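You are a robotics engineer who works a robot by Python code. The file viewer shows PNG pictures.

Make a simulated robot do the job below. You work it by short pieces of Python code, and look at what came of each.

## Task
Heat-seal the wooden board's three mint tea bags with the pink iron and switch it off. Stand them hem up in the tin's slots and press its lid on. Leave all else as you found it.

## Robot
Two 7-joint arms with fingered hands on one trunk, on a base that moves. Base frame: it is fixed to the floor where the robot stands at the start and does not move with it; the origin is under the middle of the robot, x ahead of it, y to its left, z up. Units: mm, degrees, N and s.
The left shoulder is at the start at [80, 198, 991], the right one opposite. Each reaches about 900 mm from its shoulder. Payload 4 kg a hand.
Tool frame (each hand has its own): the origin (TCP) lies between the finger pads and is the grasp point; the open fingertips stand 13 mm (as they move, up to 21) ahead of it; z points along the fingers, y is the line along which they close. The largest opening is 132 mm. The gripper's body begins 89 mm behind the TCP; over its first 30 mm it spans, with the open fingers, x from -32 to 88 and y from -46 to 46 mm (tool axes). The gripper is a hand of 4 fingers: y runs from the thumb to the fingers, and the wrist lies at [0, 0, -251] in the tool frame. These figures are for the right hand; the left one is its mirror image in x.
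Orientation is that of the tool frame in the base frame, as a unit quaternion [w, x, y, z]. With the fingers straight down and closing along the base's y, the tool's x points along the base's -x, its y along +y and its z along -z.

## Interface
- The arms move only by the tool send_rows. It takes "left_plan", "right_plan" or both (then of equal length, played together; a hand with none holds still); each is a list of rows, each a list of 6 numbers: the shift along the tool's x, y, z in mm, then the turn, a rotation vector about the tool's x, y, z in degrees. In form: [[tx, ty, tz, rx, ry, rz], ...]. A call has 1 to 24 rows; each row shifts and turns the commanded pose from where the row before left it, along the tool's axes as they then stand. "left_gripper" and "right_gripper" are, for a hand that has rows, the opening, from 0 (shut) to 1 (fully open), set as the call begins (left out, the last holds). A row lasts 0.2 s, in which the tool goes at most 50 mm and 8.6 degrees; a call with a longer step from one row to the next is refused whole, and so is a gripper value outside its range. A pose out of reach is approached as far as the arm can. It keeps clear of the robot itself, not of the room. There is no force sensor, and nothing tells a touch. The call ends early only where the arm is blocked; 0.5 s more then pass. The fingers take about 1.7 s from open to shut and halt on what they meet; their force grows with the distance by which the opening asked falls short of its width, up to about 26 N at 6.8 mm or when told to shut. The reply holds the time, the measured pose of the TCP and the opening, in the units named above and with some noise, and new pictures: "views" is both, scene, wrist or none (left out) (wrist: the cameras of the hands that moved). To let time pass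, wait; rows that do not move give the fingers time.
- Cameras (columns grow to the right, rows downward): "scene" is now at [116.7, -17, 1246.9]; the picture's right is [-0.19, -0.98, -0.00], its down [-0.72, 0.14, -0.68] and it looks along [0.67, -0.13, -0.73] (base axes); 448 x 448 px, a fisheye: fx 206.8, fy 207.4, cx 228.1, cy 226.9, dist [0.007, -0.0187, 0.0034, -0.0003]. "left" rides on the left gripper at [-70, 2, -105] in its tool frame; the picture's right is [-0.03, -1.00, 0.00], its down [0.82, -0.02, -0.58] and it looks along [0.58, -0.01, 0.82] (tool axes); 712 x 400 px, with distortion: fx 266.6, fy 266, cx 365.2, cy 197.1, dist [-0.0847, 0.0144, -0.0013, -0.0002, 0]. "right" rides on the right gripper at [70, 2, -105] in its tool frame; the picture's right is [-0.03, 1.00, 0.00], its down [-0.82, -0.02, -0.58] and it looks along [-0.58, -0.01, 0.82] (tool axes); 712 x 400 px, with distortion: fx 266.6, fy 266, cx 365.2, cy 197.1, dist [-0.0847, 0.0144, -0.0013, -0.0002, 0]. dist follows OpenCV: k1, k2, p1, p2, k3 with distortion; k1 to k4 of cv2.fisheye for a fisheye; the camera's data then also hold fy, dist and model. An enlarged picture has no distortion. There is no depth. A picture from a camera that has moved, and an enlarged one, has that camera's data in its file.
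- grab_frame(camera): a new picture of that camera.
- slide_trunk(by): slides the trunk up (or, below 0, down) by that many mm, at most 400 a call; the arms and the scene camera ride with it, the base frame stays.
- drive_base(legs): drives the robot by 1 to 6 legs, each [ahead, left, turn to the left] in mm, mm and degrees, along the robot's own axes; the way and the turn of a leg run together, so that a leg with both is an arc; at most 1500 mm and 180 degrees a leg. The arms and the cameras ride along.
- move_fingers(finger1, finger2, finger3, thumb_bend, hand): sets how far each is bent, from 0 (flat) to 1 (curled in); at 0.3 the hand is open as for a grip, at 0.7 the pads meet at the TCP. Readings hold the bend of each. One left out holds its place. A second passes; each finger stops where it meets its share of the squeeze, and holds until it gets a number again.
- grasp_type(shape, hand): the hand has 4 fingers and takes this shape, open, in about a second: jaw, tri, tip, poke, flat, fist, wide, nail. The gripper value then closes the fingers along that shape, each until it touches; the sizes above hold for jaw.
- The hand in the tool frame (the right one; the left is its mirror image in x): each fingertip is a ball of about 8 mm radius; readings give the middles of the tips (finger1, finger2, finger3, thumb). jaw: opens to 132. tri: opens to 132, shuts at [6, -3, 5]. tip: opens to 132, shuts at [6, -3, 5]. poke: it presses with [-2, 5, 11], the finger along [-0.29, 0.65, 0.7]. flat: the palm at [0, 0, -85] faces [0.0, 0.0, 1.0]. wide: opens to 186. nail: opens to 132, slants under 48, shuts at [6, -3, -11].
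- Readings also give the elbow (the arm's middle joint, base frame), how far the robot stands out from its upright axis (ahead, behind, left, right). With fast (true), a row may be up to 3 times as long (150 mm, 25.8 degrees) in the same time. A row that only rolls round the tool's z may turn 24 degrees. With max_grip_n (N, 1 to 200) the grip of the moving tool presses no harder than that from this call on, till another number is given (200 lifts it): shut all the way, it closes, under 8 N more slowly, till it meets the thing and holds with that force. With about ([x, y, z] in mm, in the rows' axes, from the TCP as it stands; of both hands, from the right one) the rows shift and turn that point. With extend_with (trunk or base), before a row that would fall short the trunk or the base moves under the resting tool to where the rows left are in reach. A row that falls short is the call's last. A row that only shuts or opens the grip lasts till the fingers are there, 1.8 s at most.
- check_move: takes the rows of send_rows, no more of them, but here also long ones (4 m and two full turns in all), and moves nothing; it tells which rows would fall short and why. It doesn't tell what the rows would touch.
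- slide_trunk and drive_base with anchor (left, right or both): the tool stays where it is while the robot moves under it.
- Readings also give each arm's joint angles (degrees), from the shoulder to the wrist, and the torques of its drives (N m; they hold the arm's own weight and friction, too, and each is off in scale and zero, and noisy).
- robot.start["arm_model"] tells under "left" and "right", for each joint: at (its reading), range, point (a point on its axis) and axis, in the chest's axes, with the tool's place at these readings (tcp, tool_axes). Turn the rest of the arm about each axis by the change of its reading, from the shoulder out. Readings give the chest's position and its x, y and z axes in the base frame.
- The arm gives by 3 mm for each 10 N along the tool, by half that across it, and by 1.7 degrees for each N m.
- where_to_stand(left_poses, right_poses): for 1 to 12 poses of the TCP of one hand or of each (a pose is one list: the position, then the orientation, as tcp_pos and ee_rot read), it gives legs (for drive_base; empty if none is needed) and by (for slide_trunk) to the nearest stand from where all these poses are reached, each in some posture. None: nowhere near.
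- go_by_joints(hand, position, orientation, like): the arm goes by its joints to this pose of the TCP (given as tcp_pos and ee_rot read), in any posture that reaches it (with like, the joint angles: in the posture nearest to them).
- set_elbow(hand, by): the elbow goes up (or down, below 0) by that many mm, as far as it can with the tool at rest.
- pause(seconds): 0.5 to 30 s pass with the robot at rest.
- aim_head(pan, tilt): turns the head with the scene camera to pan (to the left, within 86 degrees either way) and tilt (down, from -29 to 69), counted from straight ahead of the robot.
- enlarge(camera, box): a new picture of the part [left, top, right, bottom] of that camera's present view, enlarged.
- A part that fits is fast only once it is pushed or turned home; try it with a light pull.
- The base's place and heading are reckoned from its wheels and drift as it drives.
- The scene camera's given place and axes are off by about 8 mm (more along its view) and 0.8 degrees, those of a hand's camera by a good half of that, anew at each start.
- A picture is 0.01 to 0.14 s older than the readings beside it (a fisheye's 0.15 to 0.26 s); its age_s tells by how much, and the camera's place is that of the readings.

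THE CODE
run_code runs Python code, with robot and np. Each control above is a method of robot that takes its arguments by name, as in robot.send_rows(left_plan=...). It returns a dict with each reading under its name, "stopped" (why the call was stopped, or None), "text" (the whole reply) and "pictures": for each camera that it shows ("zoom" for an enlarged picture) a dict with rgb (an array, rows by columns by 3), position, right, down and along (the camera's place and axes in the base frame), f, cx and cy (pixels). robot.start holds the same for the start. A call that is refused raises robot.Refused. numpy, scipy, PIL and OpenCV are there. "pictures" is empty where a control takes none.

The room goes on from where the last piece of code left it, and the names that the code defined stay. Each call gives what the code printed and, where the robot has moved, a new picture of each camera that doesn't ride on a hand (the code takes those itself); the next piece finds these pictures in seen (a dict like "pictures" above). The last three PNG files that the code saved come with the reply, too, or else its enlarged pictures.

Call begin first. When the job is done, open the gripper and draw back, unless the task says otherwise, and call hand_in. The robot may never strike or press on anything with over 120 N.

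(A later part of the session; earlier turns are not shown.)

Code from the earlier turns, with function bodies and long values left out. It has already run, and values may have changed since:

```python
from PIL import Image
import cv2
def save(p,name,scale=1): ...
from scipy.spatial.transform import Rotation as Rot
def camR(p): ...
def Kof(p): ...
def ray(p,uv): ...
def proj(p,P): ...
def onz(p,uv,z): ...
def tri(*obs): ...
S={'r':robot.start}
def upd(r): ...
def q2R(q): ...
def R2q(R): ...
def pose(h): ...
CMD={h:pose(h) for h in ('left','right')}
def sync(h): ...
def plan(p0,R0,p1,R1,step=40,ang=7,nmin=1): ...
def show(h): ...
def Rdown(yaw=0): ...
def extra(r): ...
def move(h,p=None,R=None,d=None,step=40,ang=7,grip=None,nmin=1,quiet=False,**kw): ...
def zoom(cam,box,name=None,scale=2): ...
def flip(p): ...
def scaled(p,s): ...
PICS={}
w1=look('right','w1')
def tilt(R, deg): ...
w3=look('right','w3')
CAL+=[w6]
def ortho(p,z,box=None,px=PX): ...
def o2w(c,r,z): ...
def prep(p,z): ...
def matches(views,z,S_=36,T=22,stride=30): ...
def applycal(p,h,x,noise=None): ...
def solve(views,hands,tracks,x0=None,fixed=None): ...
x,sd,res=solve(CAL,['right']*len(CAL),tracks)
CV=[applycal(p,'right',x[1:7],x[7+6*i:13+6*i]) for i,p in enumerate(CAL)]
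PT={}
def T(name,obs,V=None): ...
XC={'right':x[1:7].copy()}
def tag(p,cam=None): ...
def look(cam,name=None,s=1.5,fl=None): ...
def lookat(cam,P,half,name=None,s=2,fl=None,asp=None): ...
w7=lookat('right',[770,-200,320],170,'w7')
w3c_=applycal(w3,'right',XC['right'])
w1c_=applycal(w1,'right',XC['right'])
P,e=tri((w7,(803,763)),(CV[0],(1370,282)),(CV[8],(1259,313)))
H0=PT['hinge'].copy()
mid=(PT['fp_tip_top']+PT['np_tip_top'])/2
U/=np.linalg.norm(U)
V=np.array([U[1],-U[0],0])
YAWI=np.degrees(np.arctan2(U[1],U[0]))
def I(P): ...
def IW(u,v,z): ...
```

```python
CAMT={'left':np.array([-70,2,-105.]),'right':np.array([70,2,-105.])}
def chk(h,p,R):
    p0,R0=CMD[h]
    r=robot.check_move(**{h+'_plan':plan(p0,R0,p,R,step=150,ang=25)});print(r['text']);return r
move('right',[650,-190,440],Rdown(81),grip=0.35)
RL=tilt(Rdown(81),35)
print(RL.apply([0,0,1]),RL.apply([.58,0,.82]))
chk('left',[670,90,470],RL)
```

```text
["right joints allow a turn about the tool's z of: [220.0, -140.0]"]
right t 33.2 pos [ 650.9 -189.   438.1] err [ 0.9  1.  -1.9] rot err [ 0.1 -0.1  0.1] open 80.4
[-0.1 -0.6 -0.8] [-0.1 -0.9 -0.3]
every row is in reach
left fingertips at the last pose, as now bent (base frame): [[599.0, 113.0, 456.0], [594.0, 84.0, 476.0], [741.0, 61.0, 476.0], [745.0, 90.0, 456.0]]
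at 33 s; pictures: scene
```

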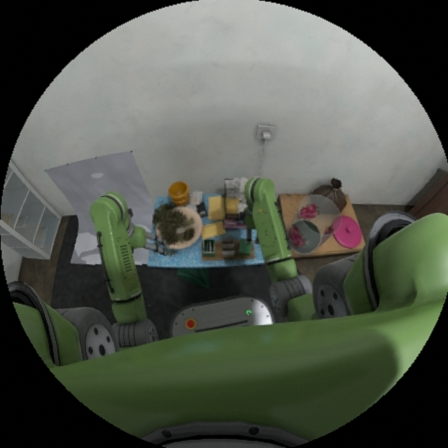

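```python
move('left',[670,90,480],RL)
print(S['r']['text'])
a=look('left','a',fl=True)
b=lookat('left',[650,-190,500],220,'b',fl=True)
```

```text
["left joints allow a turn about the tool's z of: [110.0, -230.0]"]
left t 36.9 pos [670.9  89.6 477.6] err [ 0.9 -0.4 -2.4] rot err [0.2 0.1 0. ] open 131.6
time: 36.9
left_tcp_pos: [670.9, 89.6, 477.6]
left_ee_rot: [-0.228, -0.62, 0.725, -0.194]
left_opening: 131.6
left_shape: jaw
left_bend: [0.3, 0.3, 0.3, 0.3]
left_fingertips: [[-17.8, 74.3, 4.6], [17.7, 74.2, 5.0], [18.2, -73.6, 4.9], [-17.7, -73.1, 5.7]]
left_joint angles: [4.8, -10.7, 45.9, 68.2, 162.1, 140.0, -57.5]
left_joint torques: [0.82, 8.98, 9.93, 5.96, 0.48, 0.57, 0.1]
left_elbow: [389.8, 204.7, 645.5]
right_tcp_pos: [651.3, -189.0, 438.1]
right_ee_rot: [0.0, -0.65, 0.76, 0.0]
right_opening: 45.7
right_shape: jaw
right_bend: [0.56, 0.56, 0.56, 0.56]
right_fingertips: [[18.4, 30.9, 5.7], [-18.5, 31.2, 5.9], [-17.9, -30.7, 5.0], [18.2, -32.1, 6.3]]
right_joint angles: [-1.3, -21.9, 51.6, 75.1, 131.5, 132.2, -38.3]
right_joint torques: [0.06, 7.48, 10.8, 6.2, -0.01, 0.01, -0.02]
right_elbow: [346.0, -195.0, 642.5]
left joints allow a turn about the tool's z of: [110.0, -230.0]
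trunk travel left (down, up): [-335.0, 505.0]
robot x, y, heading: [214.7, 1.6, -0.1]
stands out: [543.0, 275.0, 289.0, 284.0]
chest position: [215.5, 1.0, 929.4]
chest axes: [[1.0, -0.0001, -0.0018], [0.0001, 1.0, 0.0], [0.0018, 0.0, 1.0]]
head pan, tilt: [-11.9, 62.0]
at 37 s; pictures: scene, a.png, b.png
```

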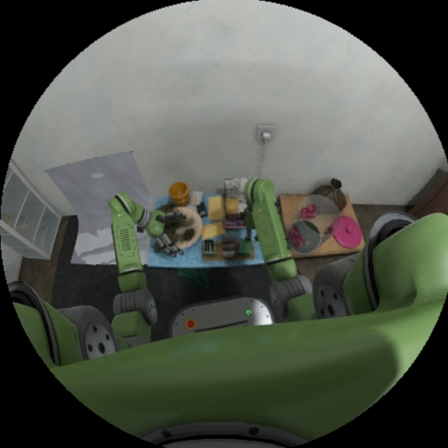

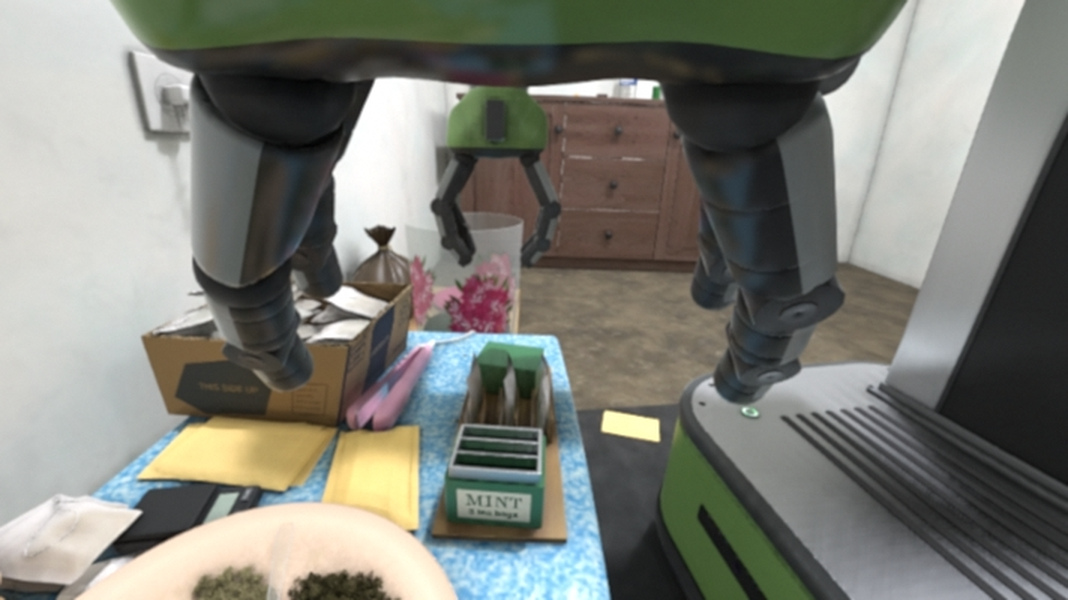

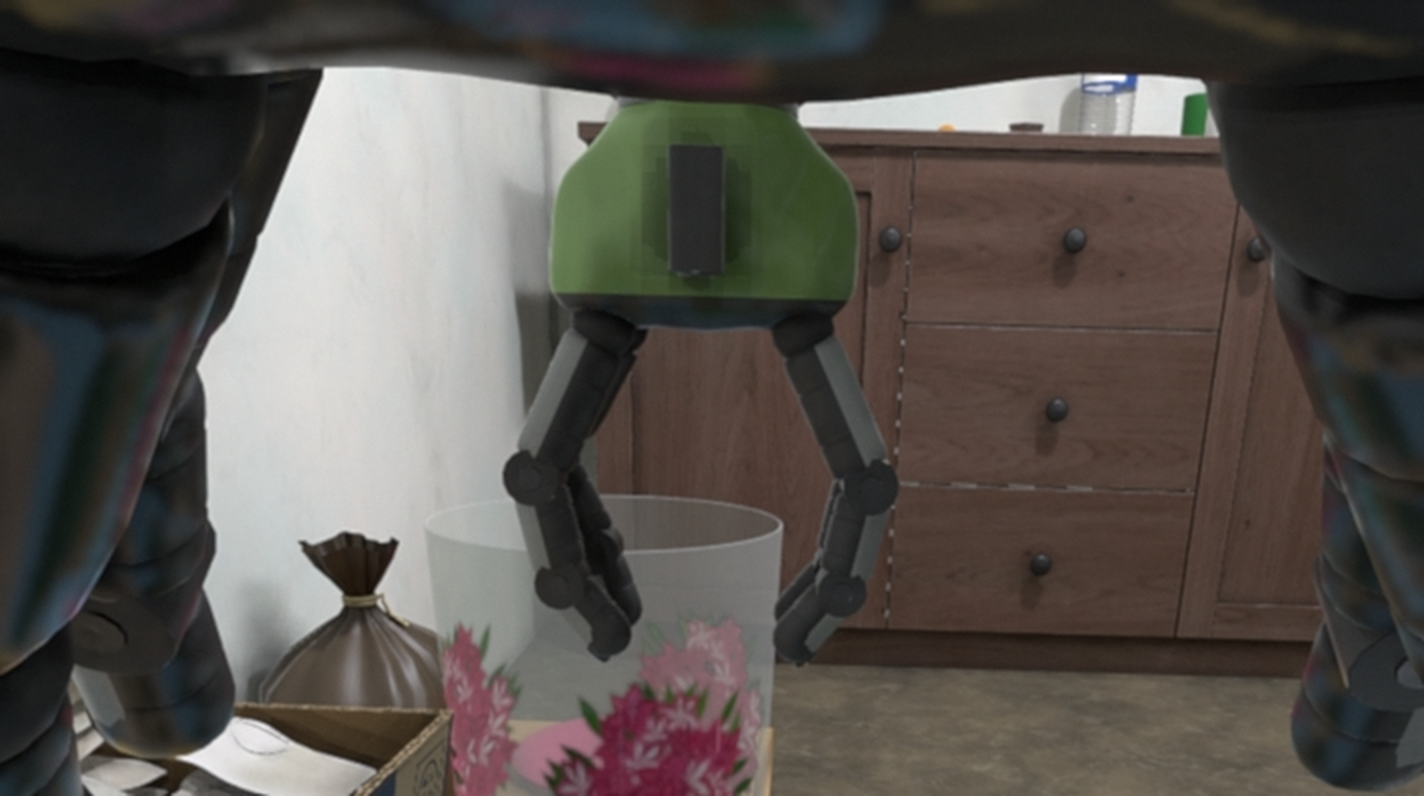

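```python
def planeview(p,O,ex,ey,xr,yr,px=0.5,grid=10):
    xs=np.arange(xr[0],xr[1],px);ys=np.arange(yr[0],yr[1],px)
    G=O[None,None]+xs[None,:,None]*ex+ys[:,None,None]*ey
    uv=proj(p,G.reshape(-1,3)).reshape(len(ys),len(xs),2).astype(np.float32)
    im=cv2.remap(p['rgb'],uv[...,0],uv[...,1],cv2.INTER_CUBIC)
    if grid:
        for gx in range(int(np.ceil(xr[0]/grid)*grid),int(xr[1]),grid):
            c=int(round((gx-xr[0])/px));cv2.putText(im,str(gx),(c-8,10),0,.33,(255,255,0),1) if gx%(2*grid)==0 else None
            for gy in range(int(np.ceil(yr[0]/grid)*grid),int(yr[1]),grid):
                r_=int(round((gy-yr[0])/px));cv2.circle(im,(c,r_),1,(255,0,0) if gx==0 or gy==0 else (255,255,0),-1)
        for gy in range(int(np.ceil(yr[0]/grid)*grid),int(yr[1]),grid):
            if gy%(2*grid)==0: cv2.putText(im,str(gy),(0,int((gy-yr[0])/px)+4),0,.33,(255,255,0),1)
    return im
def handview():
    p,R=pose('right');b=lookat('left',p+[0,0,45],170,fl=True)
    return planeview(b,p+R.apply([-18,0,0]),R.apply([0,1,0]),R.apply([0,0,1]),(-100,100),(-110,40),px=.45)
ims=[handview()]
def grip(h,g,n=1,**kw):
    r=upd(robot.send_rows(**{h+'_plan':[[0]*6]*n,h+'_gripper':float(g)},**kw));print('open',r[h+'_opening'],'bend',r[h+'_bend'],r[h+'_fingertips'],extra(r)[:-1]);return r
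grip('right',0);ims.append(handview())
for sh in ['poke','flat','nail']:
    r=upd(robot.grasp_type(shape=sh,hand='right'));print(sh,r['right_bend'],r['right_fingertips'],extra(r))
    if sh=='nail': grip('right',0.1)
    ims.append(handview())
r=upd(robot.grasp_type(shape='tip',hand='right'));grip('right',0.1);ims.append(handview())
Image.fromarray(np.vstack([np.hstack(ims[:3]),np.hstack(ims[3:])])).save('a.png')
```

```text
open 0.0 bend [0.7, 0.71, 0.71, 0.7] [[18.1, 6.7, 5.2], [-17.6, 4.7, 4.8], [-18.1, -6.8, 3.7], [17.9, -4.5, 5.8]] []
poke [0.81, 0.81, 0.81, 0.3] [[17.7, 9.3, -32.3], [-17.2, 9.1, -30.0], [-17.7, -8.9, -31.3], [1.1, 4.4, 6.4]] []
flat [0.6, 0.64, 0.64, 0.3] [[18.0, 17.6, 15.2], [-18.9, 10.6, 14.5], [-18.5, -10.0, 14.3], [8.2, 22.2, 2.4]] []
nail [0.33, 0.32, 0.32, 0.3] [[17.8, 68.9, 8.2], [-18.4, 72.0, 5.6], [-17.8, -71.4, 6.0], [17.2, -69.7, 6.4]] []
open 12.4 bend [0.72, 0.72, 0.72, 0.56] [[17.9, 13.6, -11.2], [-17.6, 14.3, -11.2], [-18.4, -13.2, -11.1], [17.8, -14.7, -10.7]] []
open 12.2 bend [0.66, 0.66, 0.66, 0.66] [[18.1, 14.6, 6.2], [-17.7, 13.7, 5.6], [-18.2, -13.2, 5.3], [18.1, -15.4, 5.0]] []
at 49 s; pictures: scene, a.png
```

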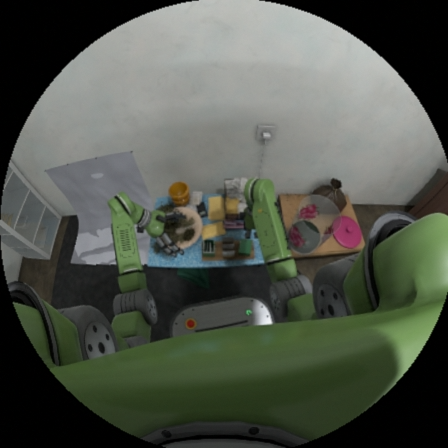

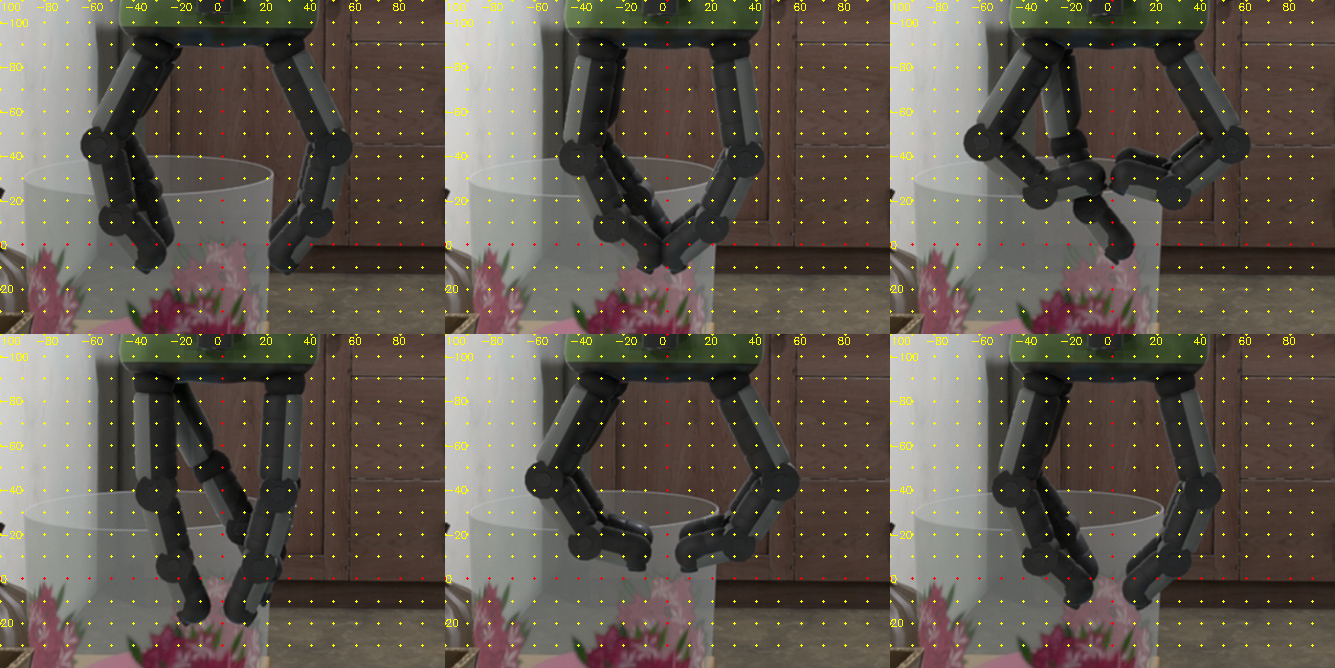

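```python
upd(robot.grasp_type(shape='jaw',hand='right'))
move('right',[620,-260,460],Rdown(81))
LCAL=[lookat('left',[700,-120,286],200)]
move('left',[660,30,440],tilt(Rdown(81),-5));LCAL.append(lookat('left',[690,-50,286],200,'a'))
move('left',[690,40,440],tilt(Rdown(170),-25));LCAL.append(lookat('left',[680,30,286],220,'b'))
move('left',[660,0,440],tilt(Rdown(125),-10));LCAL.append(lookat('left',[700,-60,286],200,'c'))
```

```text
["right joints allow a turn about the tool's z of: [240.0, -60.0]"]
right t 50.9 pos [ 618.8 -259.   458. ] err [-1.2  1.  -2. ] rot err [ 0.1 -0.3  0.1] open 131.5
["left joints allow a turn about the tool's z of: [150.0, -220.0]"]
left t 52.6 pos [661.   29.6 439.4] err [ 1.  -0.4 -0.6] rot err [ 0.1 -0.2 -0.3] open 131.6
["left joints allow a turn about the tool's z of: [220.0, -140.0]"]
left t 56.3 pos [691.3  40.  439.2] err [ 1.3  0.  -0.8] rot err [-0.1  0.   0. ] open 131.6
["left joints allow a turn about the tool's z of: [200.0, -180.0]"]
left t 58.2 pos [660.4  -1.2 439.8] err [ 0.4 -1.2 -0.2] rot err [ 0.2 -0.1 -0.3] open 131.6
at 58 s; pictures: scene, a.png, b.png, c.png
```

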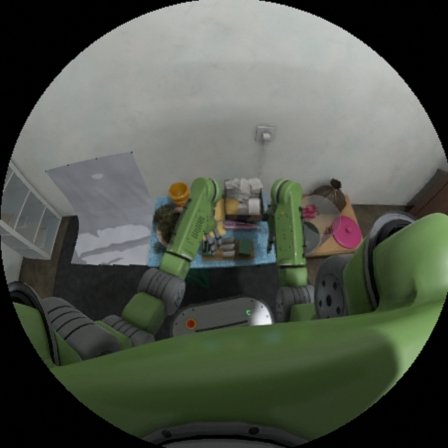

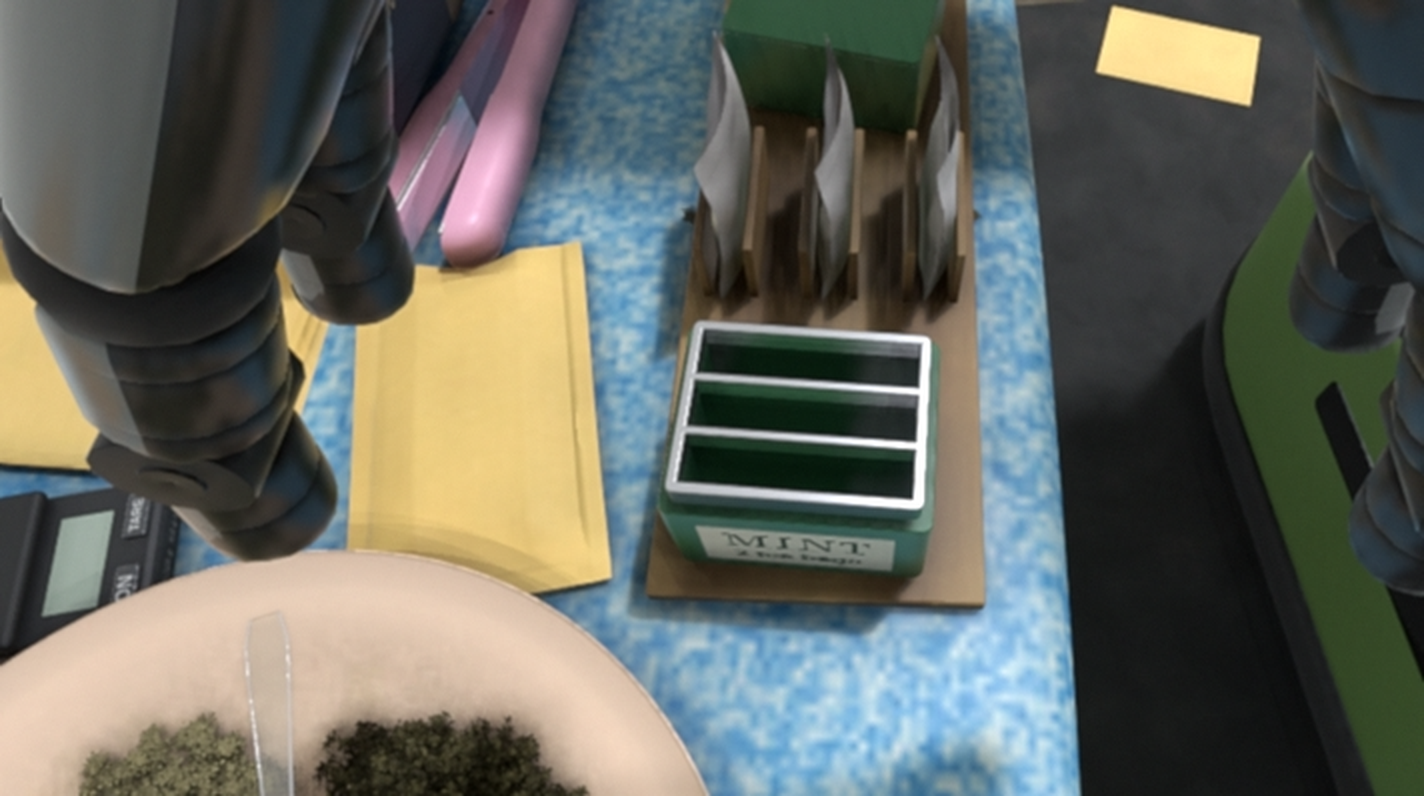

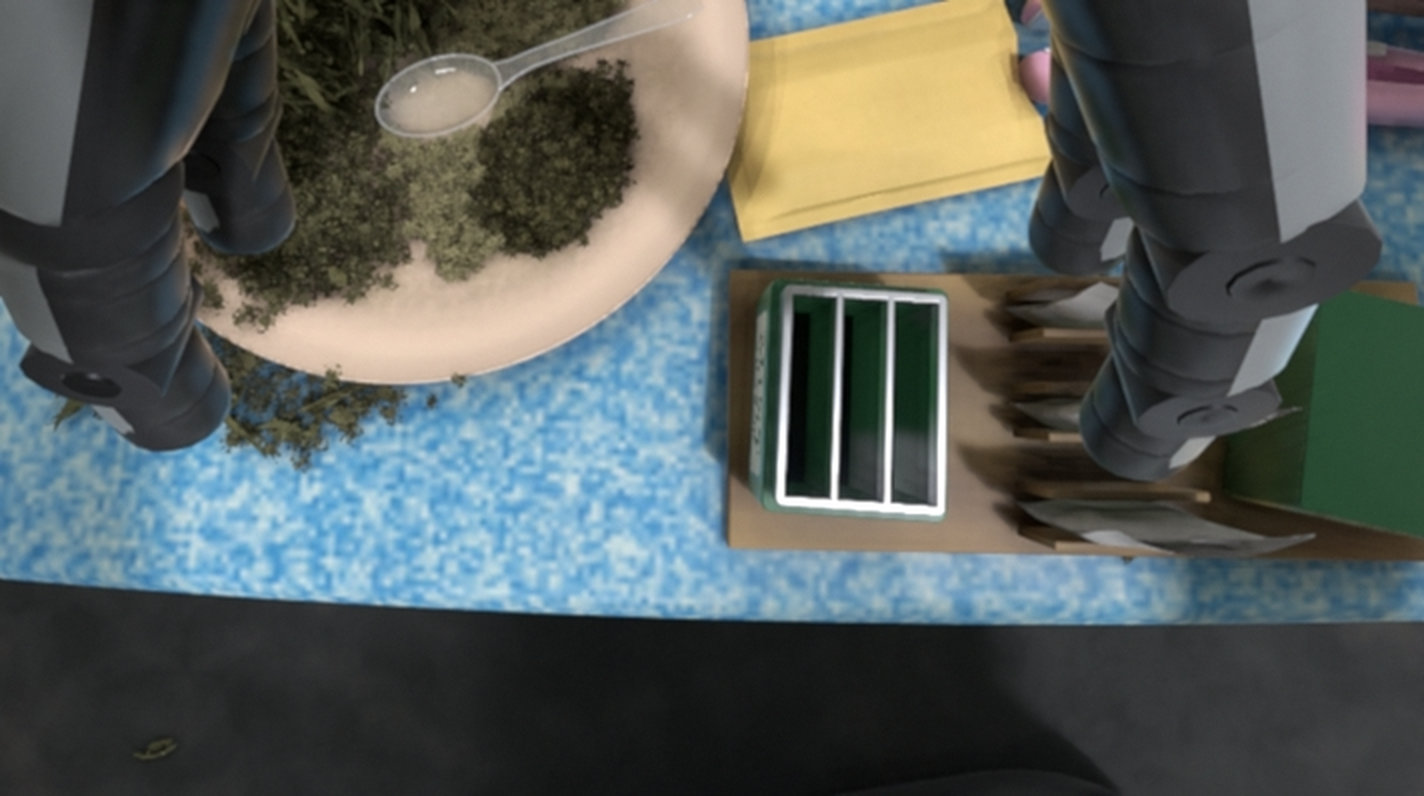

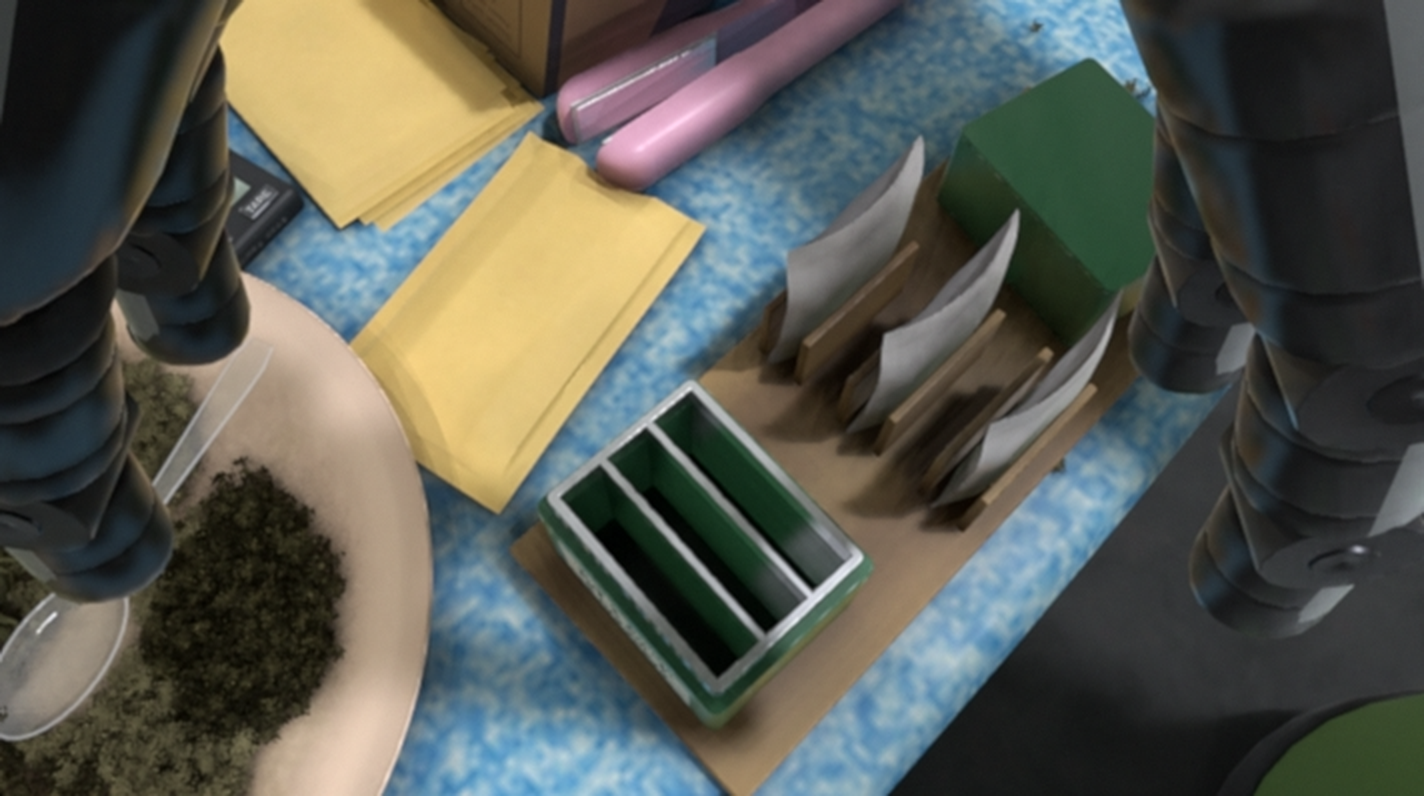

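```python
X0,X1,Y0,Y1,PX=540,860,-360,200,0.5
ALL=CAL+[w7['raw']]+LCAL;HH=['right']*(len(CAL)+1)+['left']*len(LCAL)
tracks=matches(ALL,286,S_=24,T=18,stride=20)
print(len(tracks),np.bincount([i for t in tracks for i,_ in t]))
x,sd,res=solve(ALL,HH,tracks)
# drop outliers and refit
k=0;tr2=[]
for t in tracks:
    e=np.linalg.norm(res[2*k:2*(k+len(t))].reshape(-1,2),axis=1);k+=len(t)
    if e.max()<0.6: tr2.append(t)
print(len(tr2))
x,sd,res=solve(ALL,HH,tr2)
np.set_printoptions(precision=2)
print(x[:13]);print(sd[:13]);print(np.median(abs(res)),res.std());print(x[13:].reshape(-1,6))
XC={'left':x[1:7].copy(),'right':x[7:13].copy()};ZT=x[0]
CV=[applycal(p,HH[i],XC[HH[i]],x[13+6*i:19+6*i]) for i,p in enumerate(ALL)]
np.set_printoptions(precision=1)
```

```text
183 [ 37  46  36  71  41  35 107  87  74  52  72  59  26  49]
168
[280.02  -0.79   0.61  -6.5   -0.66  -0.93  -0.05   0.06  -0.85   3.57  -0.12   0.47  -0.29]
[0.54 0.4  0.51 0.77 0.06 0.06 0.1  0.38 0.29 0.7  0.05 0.05 0.1 ]
0.04204514803789294 0.0939217632597217
[[-0.42 -0.17 -0.32 -0.06  0.23 -0.03]
 [-0.48 -0.21 -0.31 -0.06  0.23  0.01]
 [-0.01  0.23  0.13  0.06 -0.   -0.06]
 [-0.    0.33  0.24  0.05  0.02 -0.06]
 [-0.06 -0.01  0.26  0.08  0.    0.03]
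 [-0.08 -0.06  0.26  0.1   0.    0.02]
 [-0.1   0.28  0.12  0.05  0.09 -0.01]
 [ 0.23 -0.03 -0.08 -0.03 -0.09  0.03]
 [ 0.66 -0.2  -0.54 -0.13 -0.13  0.07]
 [-0.12  0.22  0.06  0.07  0.04 -0.01]
 [ 0.41 -0.25  0.12 -0.03 -0.1   0.06]
 [-0.06  0.31  0.02  0.03 -0.02  0.01]
 [-0.03 -0.31  0.24 -0.13  0.02  0.02]
 [ 0.04 -0.11 -0.2   0.    0.02  0.04]]
at 58 s; pictures: none, as the robot has not moved
```

```python
T('hinge',{0:(1231,366),4:(721,668),7:(601,27),8:(1124,322),9:(651,617)})
T('button',{0:(1047,304),2:(1085,344),4:(748,505),5:(1280,730),6:(647,769),7:(541,89),8:(1033,230),9:(681,487)})
T('led',{0:(957,299),2:(988,336),4:(745,437),6:(704,738),8:(983,201),9:(682,437)})
T('fp_tip_top',{0:(428,246),2:(438,268),4:(720,87),9:(675,165),13:(574,108)})
T('fp_in_top',{0:(741,289),2:(768,321),4:(724,282),8:(859,137),13:(716,38)})
T('fp_tip_bot',{0:(450,308),2:(433,320),13:(579,142)})
T('np_tip_top',{0:(400,327),2:(428,366),4:(650,85),9:(617,165)})
T('np_in_top',{2:(767,386),4:(671,290),9:(628,317)})
T('box_top_l',{2:(520,50),6:(1048,549),7:(307,282),5:(1298,135)})
T('box_bot_l',{2:(443,202),7:(337,368),13:(548,98)})
T('box_bot_r',{0:(1370,282),8:(1259,313),9:(803,763)})
T('b3l',{1:(645,128),3:(675,203),5:(802,153),6:(826,165),8:(354,204),11:(696,170),13:(788,254)})
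T('b3r',{1:(905,121),3:(953,196),7:(760,288),8:(550,297),11:(716,32),13:(921,136)})
T('b2l',{1:(602,296),3:(678,379),5:(660,164),6:(759,84),11:(816,172),13:(882,334)})
T('b2r',{1:(893,290),3:(970,375),7:(881,315),8:(460,428),11:(827,36),13:(1018,209)})
T('b1l',{1:(558,498),5:(514,177),6:(698,8),11:(939,175),13:(986,424)})
T('b1r',{1:(875,490),3:(981,573),7:(1007,345),11:(938,36),12:(1314,536)})
T('tin_fl',{1:(253,169),3:(250,219),11:(667,493),12:(782,284),13:(546,496)});T('tin_fr',{1:(490,176),3:(490,226),7:(690,640),11:(695,321),12:(947,291),13:(692,380)})
T('tin_nr',{1:(381,514),3:(474,560),7:(945,718),11:(931,336),12:(944,514),13:(864,555)});T('tin_nl',{1:(116,503),3:(220,552),11:(923,510),12:(777,505),13:(714,693)})
T('lid_fl',{1:(1095,157),3:(1072,198),6:(597,388),7:(760,222),8:(722,406),13:(962,130)})
T('lid_fr',{1:(1340,202),6:(415,467),7:(828,93),8:(899,553),13:(1090,58)})
T('lid_nr',{1:(1297,563),3:(1311,589),6:(358,258),7:(1026,168)})
T('lid_nl',{1:(1013,503),3:(1036,534),6:(526,187),7:(970,309),8:(505,635)})
T('board_nr',{1:(1402,638),3:(1332,616),6:(330,306)})
T('board_nl',{1:(178,662),3:(225,630),11:(984,604),12:(728,544)})
T('board_fr',{1:(1354,183),3:(1267,192),6:(464,547),8:(954,539)})
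T('board_fl',{11:(646,594),12:(730,270),13:(511,549)})
T('rack3_nr',{1:(925,238),3:(895,272),7:(784,350),11:(761,127),13:(914,243)})
P,e=tri((CV[9],(795,719)),(applycal(w3,'right',XC['right']),(667,514)),(applycal(w1,'right',XC['right']),(654,251)));print(P,e);PT['box_top_r']=P
H0=PT['hinge'].copy();mid=(PT['fp_tip_top']+PT['np_tip_top'])/2
U=(mid-H0);U[2]=0;U/=np.linalg.norm(U);V=np.array([U[1],-U[0],0]);YAWI=np.degrees(np.arctan2(U[1],U[0]));print(U,YAWI)
for k in ['hinge','button','led','fp_tip_top','fp_in_top','np_tip_top','np_in_top','box_top_l','box_top_r','box_bot_l','box_bot_r','lid_fr','lid_fl','b3r','b3l','board_fr','board_fl']: print(k,I(PT[k]))
print('plate rim',[onz(CV[12],uv,310) for uv in [(350,380),(500,370),(620,305),(700,220)]])
print('table edge',[onz(CV[12],uv,280) for uv in [(200,586),(700,612)]],'leaves',onz(CV[12],(435,402),281))
```

```text
hinge        [ 739.1 -247.1  301.3] [0.1 0.1 0.1 0.  0.2]
button       [ 756.2 -218.2  302.8] [0.3 0.1 0.3 0.4 0.3 0.4 0.  0.4]
led          [ 761.6 -203.5  300.6] [0.1 0.2 0.2 0.1 0.1 0.1]
fp_tip_top   [ 790.  -112.4  300.8] [0.2 0.5 0.4 0.1 0.8]
fp_in_top    [ 770.6 -166.1  299.8] [0.5 0.9 0.5 0.6 1.1]
fp_tip_bot   [ 789.4 -112.9  282. ] [0.5 0.3 0.4]
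np_tip_top   [ 773.  -106.8  300.8] [0.3 0.3 0.2 0.1]
np_in_top    [ 759.  -163.7  300.4] [0.1 1.2 1.1]
box_top_l    [ 789.  -117.1  366.9] [0.3 0.  0.3 0.1]
box_bot_l    [ 811.1 -119.7  283.9] [0.7 0.9 1.6]
box_bot_r    [ 764.8 -284.8  280.6] [0.2 0.3 0.1]
b3l          [687.  -79.9 351.1] [0.6 0.3 0.7 0.7 1.2 0.3 0.2]
b3r          [ 679.  -129.1  352.4] [0.3 0.5 0.2 0.3 0.9 0.1]
b2l          [656.2 -74.4 352. ] [0.1 0.4 0.4 0.1 0.6 0.5]
b2r          [ 647.8 -124.3  351.9] [0.5 0.5 0.2 0.4 1.1 0.3]
b1l          [624.6 -69.2 351.8] [0.2 0.8 0.4 0.7 0.9]
b1r          [ 616.  -118.6  352. ] [1.  0.4 0.4 0.4 0.2]
tin_fl       [701.1   1.1 333.3] [0.5 0.5 0.5 0.7 0.6]
tin_fr       [691.5 -45.1 333.1] [0.5 0.3 0.6 0.1 1.2 0.5]
tin_nr       [631.5 -32.4 333.6] [0.2 0.3 0.8 0.2 0.5 0.4]
tin_nl       [641.4  13.3 333.2] [0.4 0.4 0.4 0.5 0.7]
lid_fl       [ 678.5 -163.6  320.6] [0.2 0.1 0.4 0.2 0.3 0.8]
lid_fr       [ 659.4 -211.4  321.2] [0.6 0.  0.7 0.2 0.2]
lid_nr       [ 597.3 -187.9  320.5] [0.4 0.4 0.8 0.9]
lid_nl       [ 616.3 -139.   320.7] [0.2 0.1 0.4 0.4 0.2]
board_nr     [ 584.5 -208.5  285.4] [0.2 0.3 0.4]
board_nl     [623.4  26.2 284.7] [0.3 0.1 0.3 0.7]
board_fr     [ 675.4 -223.1  285.6] [0.5 0.3 0.9 0.2]
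board_fl     [715.   10.5 282.8] [0.2 0.3 0.2]
rack3_nr     [ 669.9 -126.1  313.3] [0.7 0.8 0.5 1.  0.2]
[ 751.3 -293.8  367.7] [1.5 0.8 2.1]
[0.3 1.  0. ] 72.89091742746368
hinge [  0.    0.  301.3]
button [ 32.7   7.8 302.8]
led [ 48.3   8.6 300.6]
fp_tip_top [143.7   8.9 300.8]
fp_in_top [ 86.7   6.2 299.8]
np_tip_top [144.1  -8.9 300.8]
np_in_top [ 85.6  -5.6 300.4]
box_top_l [138.9   9.4 366.9]
box_top_r [-41.   25.4 367.7]
box_bot_l [143.   31.3 283.9]
box_bot_r [-28.5  35.6 280.6]
lid_fr [ 10.7 -86.8 321.2]
lid_fl [ 62.  -82.5 320.6]
b3r [ 95.1 -92.2 352.4]
b3l [144.5 -99.  351.1]
board_fr [  4.3 -68.  285.6]
board_fl [239.1 -98.9 282.8]
plate rim [array([694.3, 136. , 310. ]), array([690.5,  89.5, 310. ]), array([705.2,  49.6, 310. ]), array([728.7,  20.4, 310. ])]
table edge [array([636. , 202.5, 280. ]), array([603.3,  38.6, 280. ])] leaves [684.8 118.5 281. ]
at 58 s; pictures: none, as the robot has not moved
```

```python
def fix(h,p,R=None,n=2,tol=0.45):
    """trim the command until the measured pose equals p,R"""
    p=np.array(p,float)
    for i in range(n):
        pm,Rm=pose(h);e=p-pm
        er=(R*Rm.inv()) if R is not None else Rot.identity()
        if np.linalg.norm(e)<tol and np.degrees(er.magnitude())<0.25: break
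        if np.linalg.norm(e)>6: print('large error, no trim',e);break
        move(h,CMD[h][0]+e,er*CMD[h][1],quiet=True)
    pm,Rm=pose(h);print(h,'at',pm,'off',pm-p,'rot',np.degrees((Rm*R.inv()).as_rotvec()) if R is not None else '')
def goto(h,p,R,**kw):
    move(h,p,R,quiet=True,**kw);fix(h,p,R)
def rel(h,d,**kw): return move(h,d=d,**kw)
def draw(p,pts,name,col=(255,0,0),r=4,lines=None):
    im=p['rgb'].copy()
    for P in pts:
        u,v=proj(p,P);cv2.circle(im,(int(round(u)),int(round(v))),r,col,1)
    for L in lines or []:
        uv=proj(p,np.array(L)).round().astype(np.int32);cv2.polylines(im,[uv],False,col,1)
    Image.fromarray(im).save(name+'.png')
move('left',[610,300,480],tilt(Rdown(81),20))
LID0=np.mean([PT[k] for k in('lid_fl','lid_fr','lid_nr','lid_nl')],0);print(LID0)
RLID=Rdown(68.4)
goto('right',[LID0[0],LID0[1],375],RLID,grip=0.70)
a=lookat('right',LID0,110)
draw(a,[PT[k] for k in('lid_fl','lid_fr','lid_nr','lid_nl','b1r','b2r','b3r')],'a')
b=lookat('left',[640,-175,340],130,'b',fl=True)
p,R=pose('right');tips=[p+R.apply(t) for t in S['r']['right_fingertips']]
draw(b,tips,'b',r=int(8/np.linalg.norm(p-b['position'])*b['f']))
```

```text
["left joints allow a turn about the tool's z of: [80.0, -270.0]"]
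left t 60.2 pos [610.9 300.3 481. ] err [0.9 0.3 1. ] rot err [-0.4 -0.1  0.1] open 131.6
[ 637.9 -175.5  320.8]
right at [ 639.2 -176.3  375.8] off [ 1.3 -0.8  0.8] rot [-0.1 -0.2 -0. ]
at 63 s; pictures: scene, a.png, b.png
```

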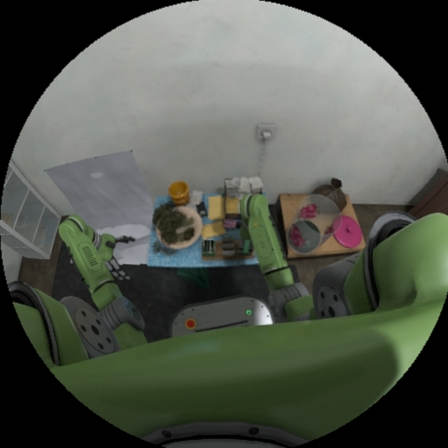

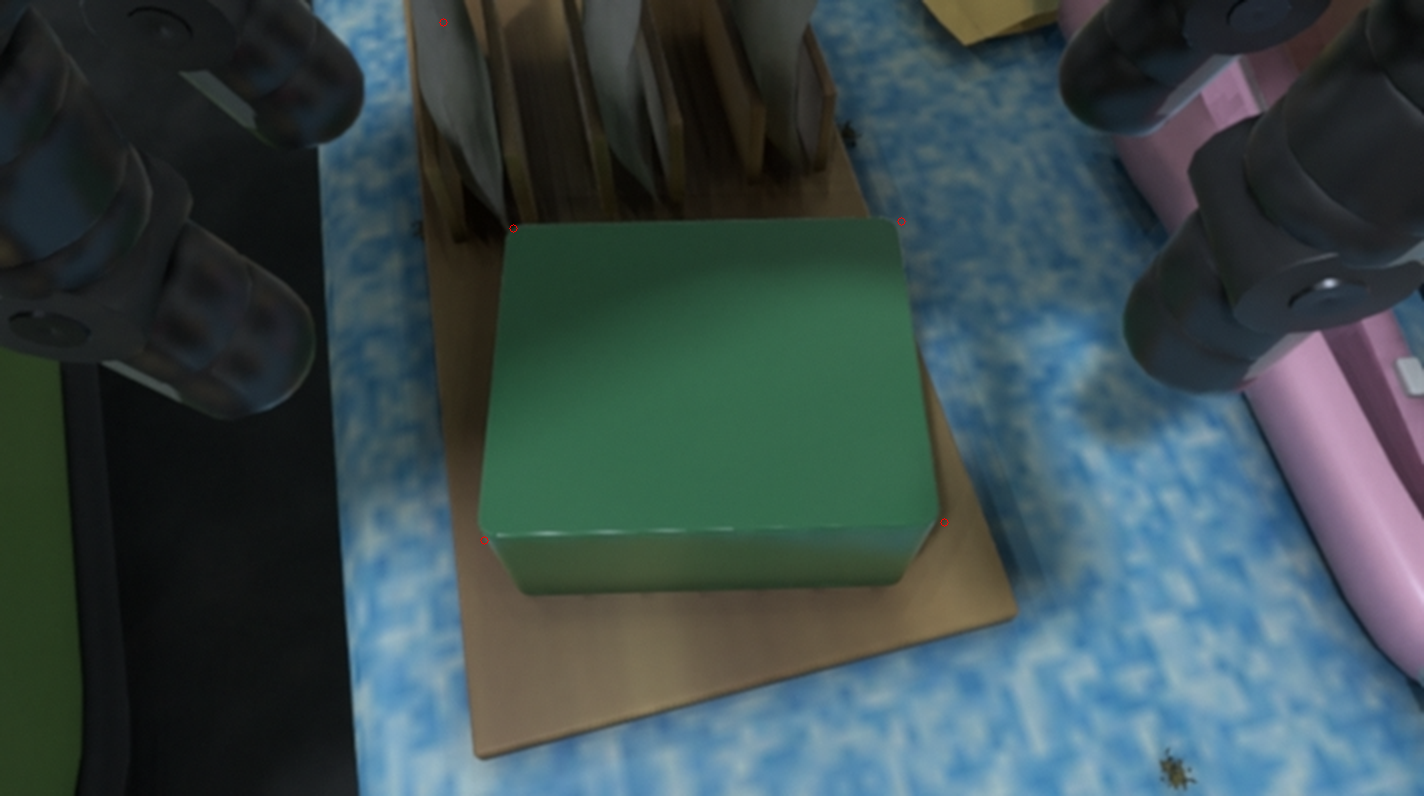

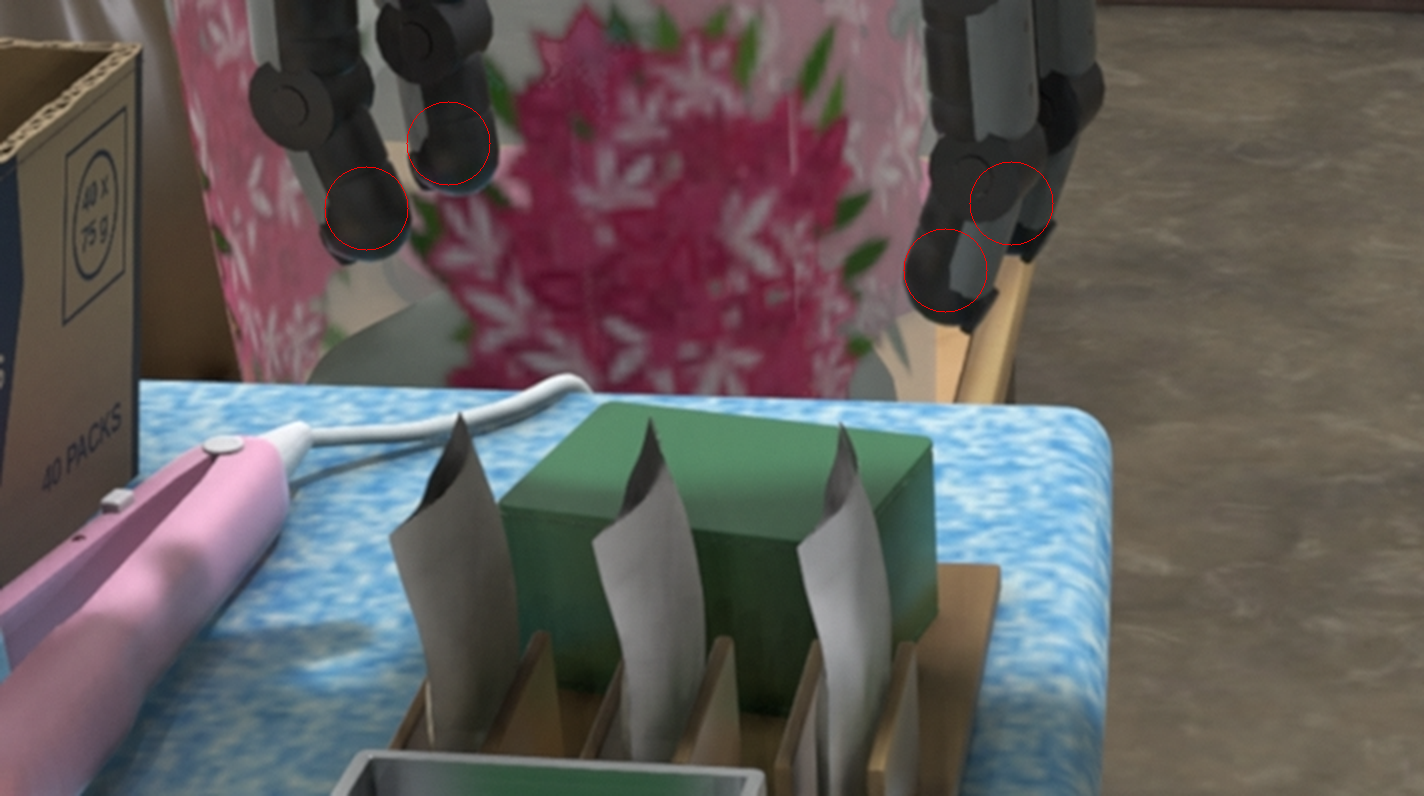

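```python
def fix(h,p,R=None,n=3,tol=0.6,gain=0.6):
    p=np.array(p,float)
    for i in range(n):
        pm,Rm=pose(h);e=p-pm
        er=(R*Rm.inv()) if R is not None else Rot.identity()
        if np.linalg.norm(e)<tol and np.degrees(er.magnitude())<0.3: break
        if np.linalg.norm(e)>6: print('large error, no trim',e);break
        move(h,CMD[h][0]+gain*e,Rot.from_rotvec(er.as_rotvec()*gain)*CMD[h][1],quiet=True)
    pm,Rm=pose(h);print(h,'at',pm,'off',pm-p,'rot',np.degrees((Rm*R.inv()).as_rotvec()) if R is not None else '')
goto('right',[LID0[0],LID0[1],315],RLID,step=15)
r=grip('right',0.3,max_grip_n=10)
r=upd(robot.pause(seconds=0.5));print(r['right_opening'],r['right_fingertips'])
a=lookat('right',LID0,90,'a')
b=lookat('left',[640,-175,320],130,'b',fl=True)
```

```text
right at [ 638.1 -176.1  315.6] off [ 0.2 -0.6  0.6] rot [ 0.1  0.3 -0.2]
open 62.5 bend [0.52, 0.51, 0.51, 0.51] [[17.9, 38.1, 4.9], [-17.7, 38.9, 5.4], [-18.3, -39.9, 5.9], [17.1, -40.3, 4.9]] []
62.5 [[17.9, 38.1, 4.9], [-17.7, 38.9, 5.4], [-18.3, -39.9, 5.9], [17.1, -40.3, 4.9]]
at 67 s; pictures: scene, a.png, b.png
```

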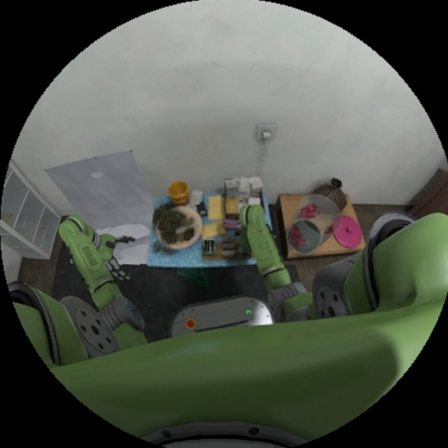

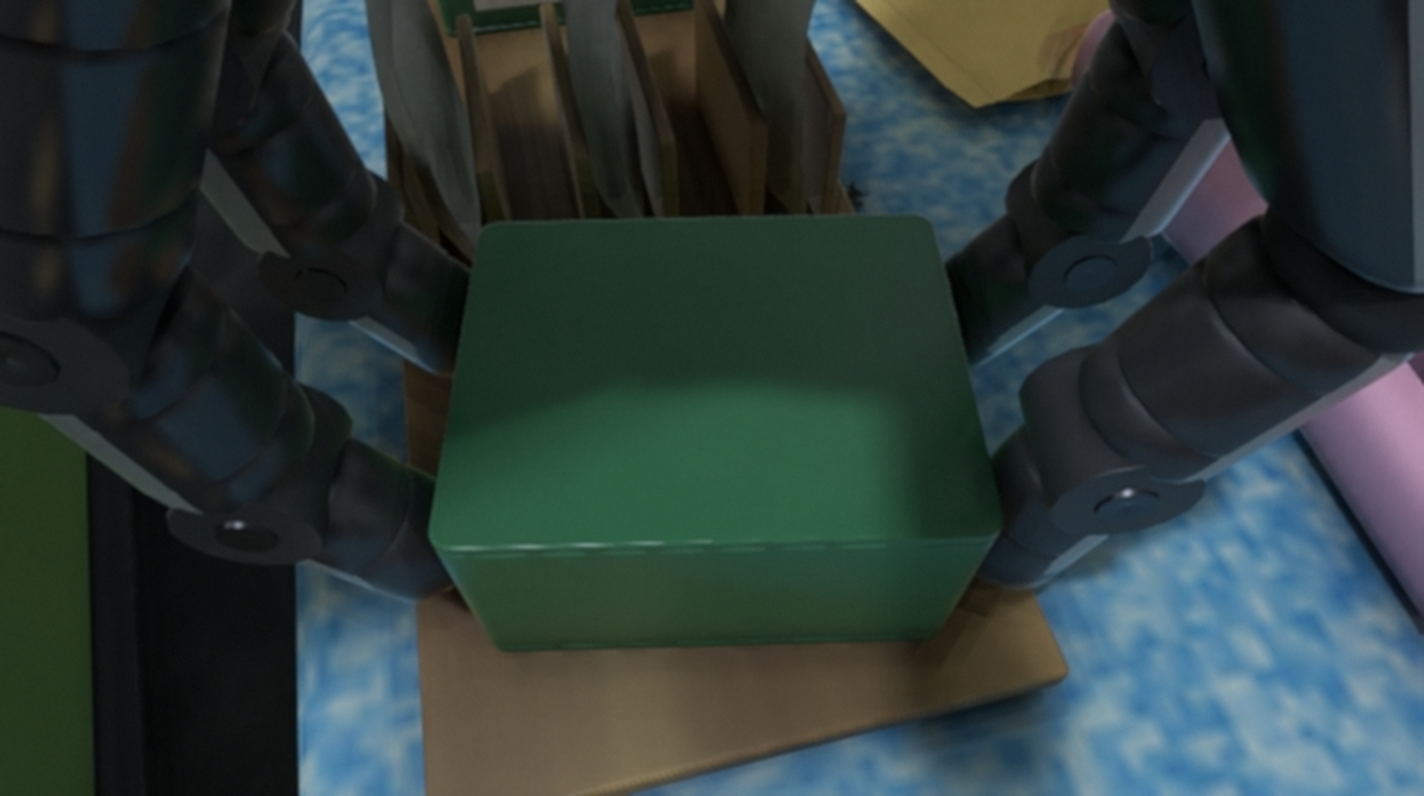

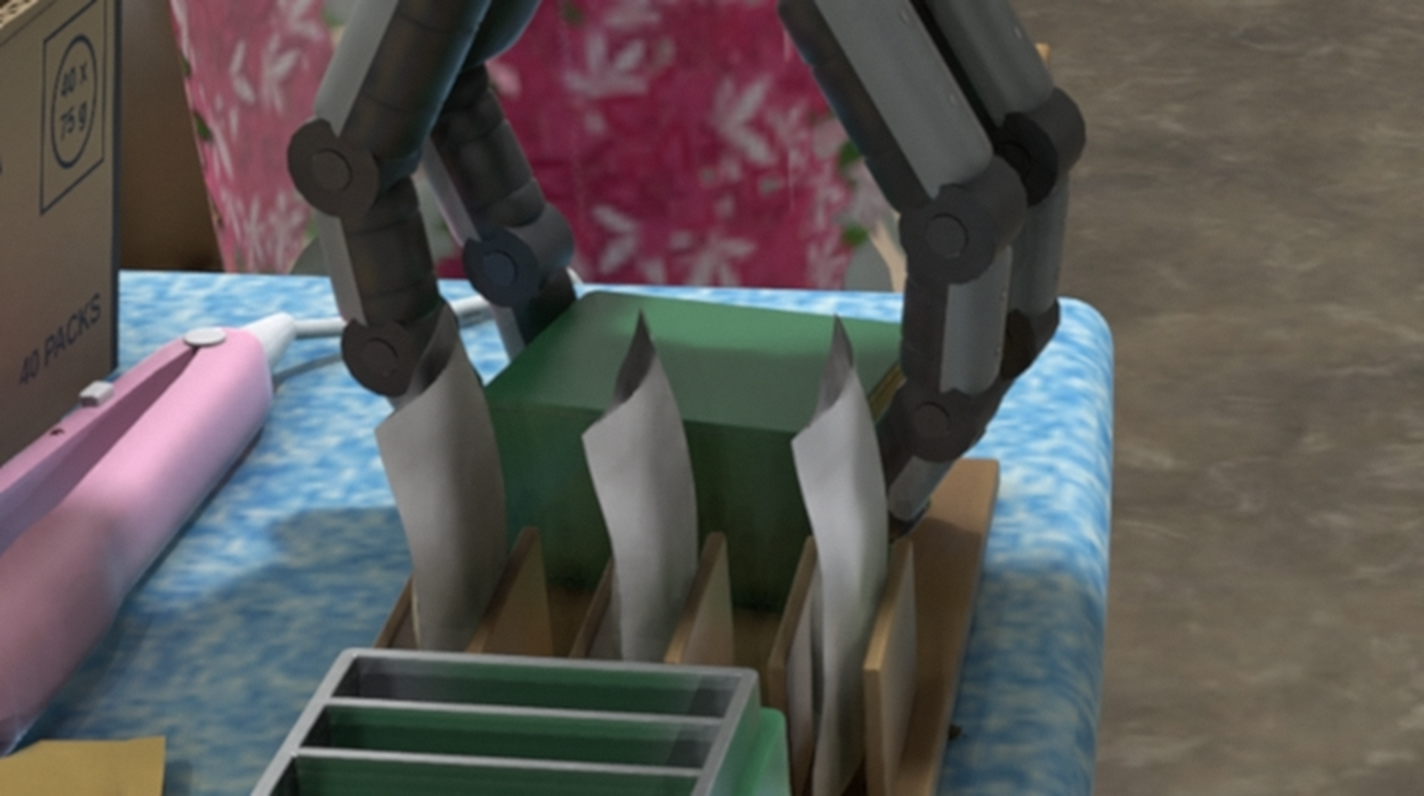

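```python
move('right',d=[0,0,25],step=10)
move('right',d=[0,0,90],step=25)
a=lookat('right',pose('right')[0]+[0,0,-5],90)
RP=Rdown(-10)
move('right',[652,95,430],RP,step=25,ang=6)
goto('right',[652,95,345],RP,step=20)
b=look('right','a')
c=lookat('left',[655,95,305],130,'b',fl=True)
print(S['r']['right_opening'])
```

```text
["right joints allow a turn about the tool's z of: [180.0, -160.0]"]
right t 68.4 pos [ 637.7 -175.4  339.3] err [-0.4  0.5 -2.4] rot err [-0.1  0.2  0.3] open 62.5
["right joints allow a turn about the tool's z of: [210.0, -160.0]"]
right t 69.6 pos [ 638.5 -175.7  428. ] err [ 0.4  0.2 -3.7] rot err [-0.1  0.2  0.3] open 62.5
["right joints allow a turn about the tool's z of: [80.0, -270.0]"]
right t 72.8 pos [654.4  95.9 427.6] err [ 2.4  0.9 -2.4] rot err [-0.1  0.2 -0.1] open 62.5
right at [652.5  95.  345.1] off [0.5 0.  0.1] rot [ 0.1 -0.   0. ]
62.5
at 75 s; pictures: scene, a.png, b.png
```

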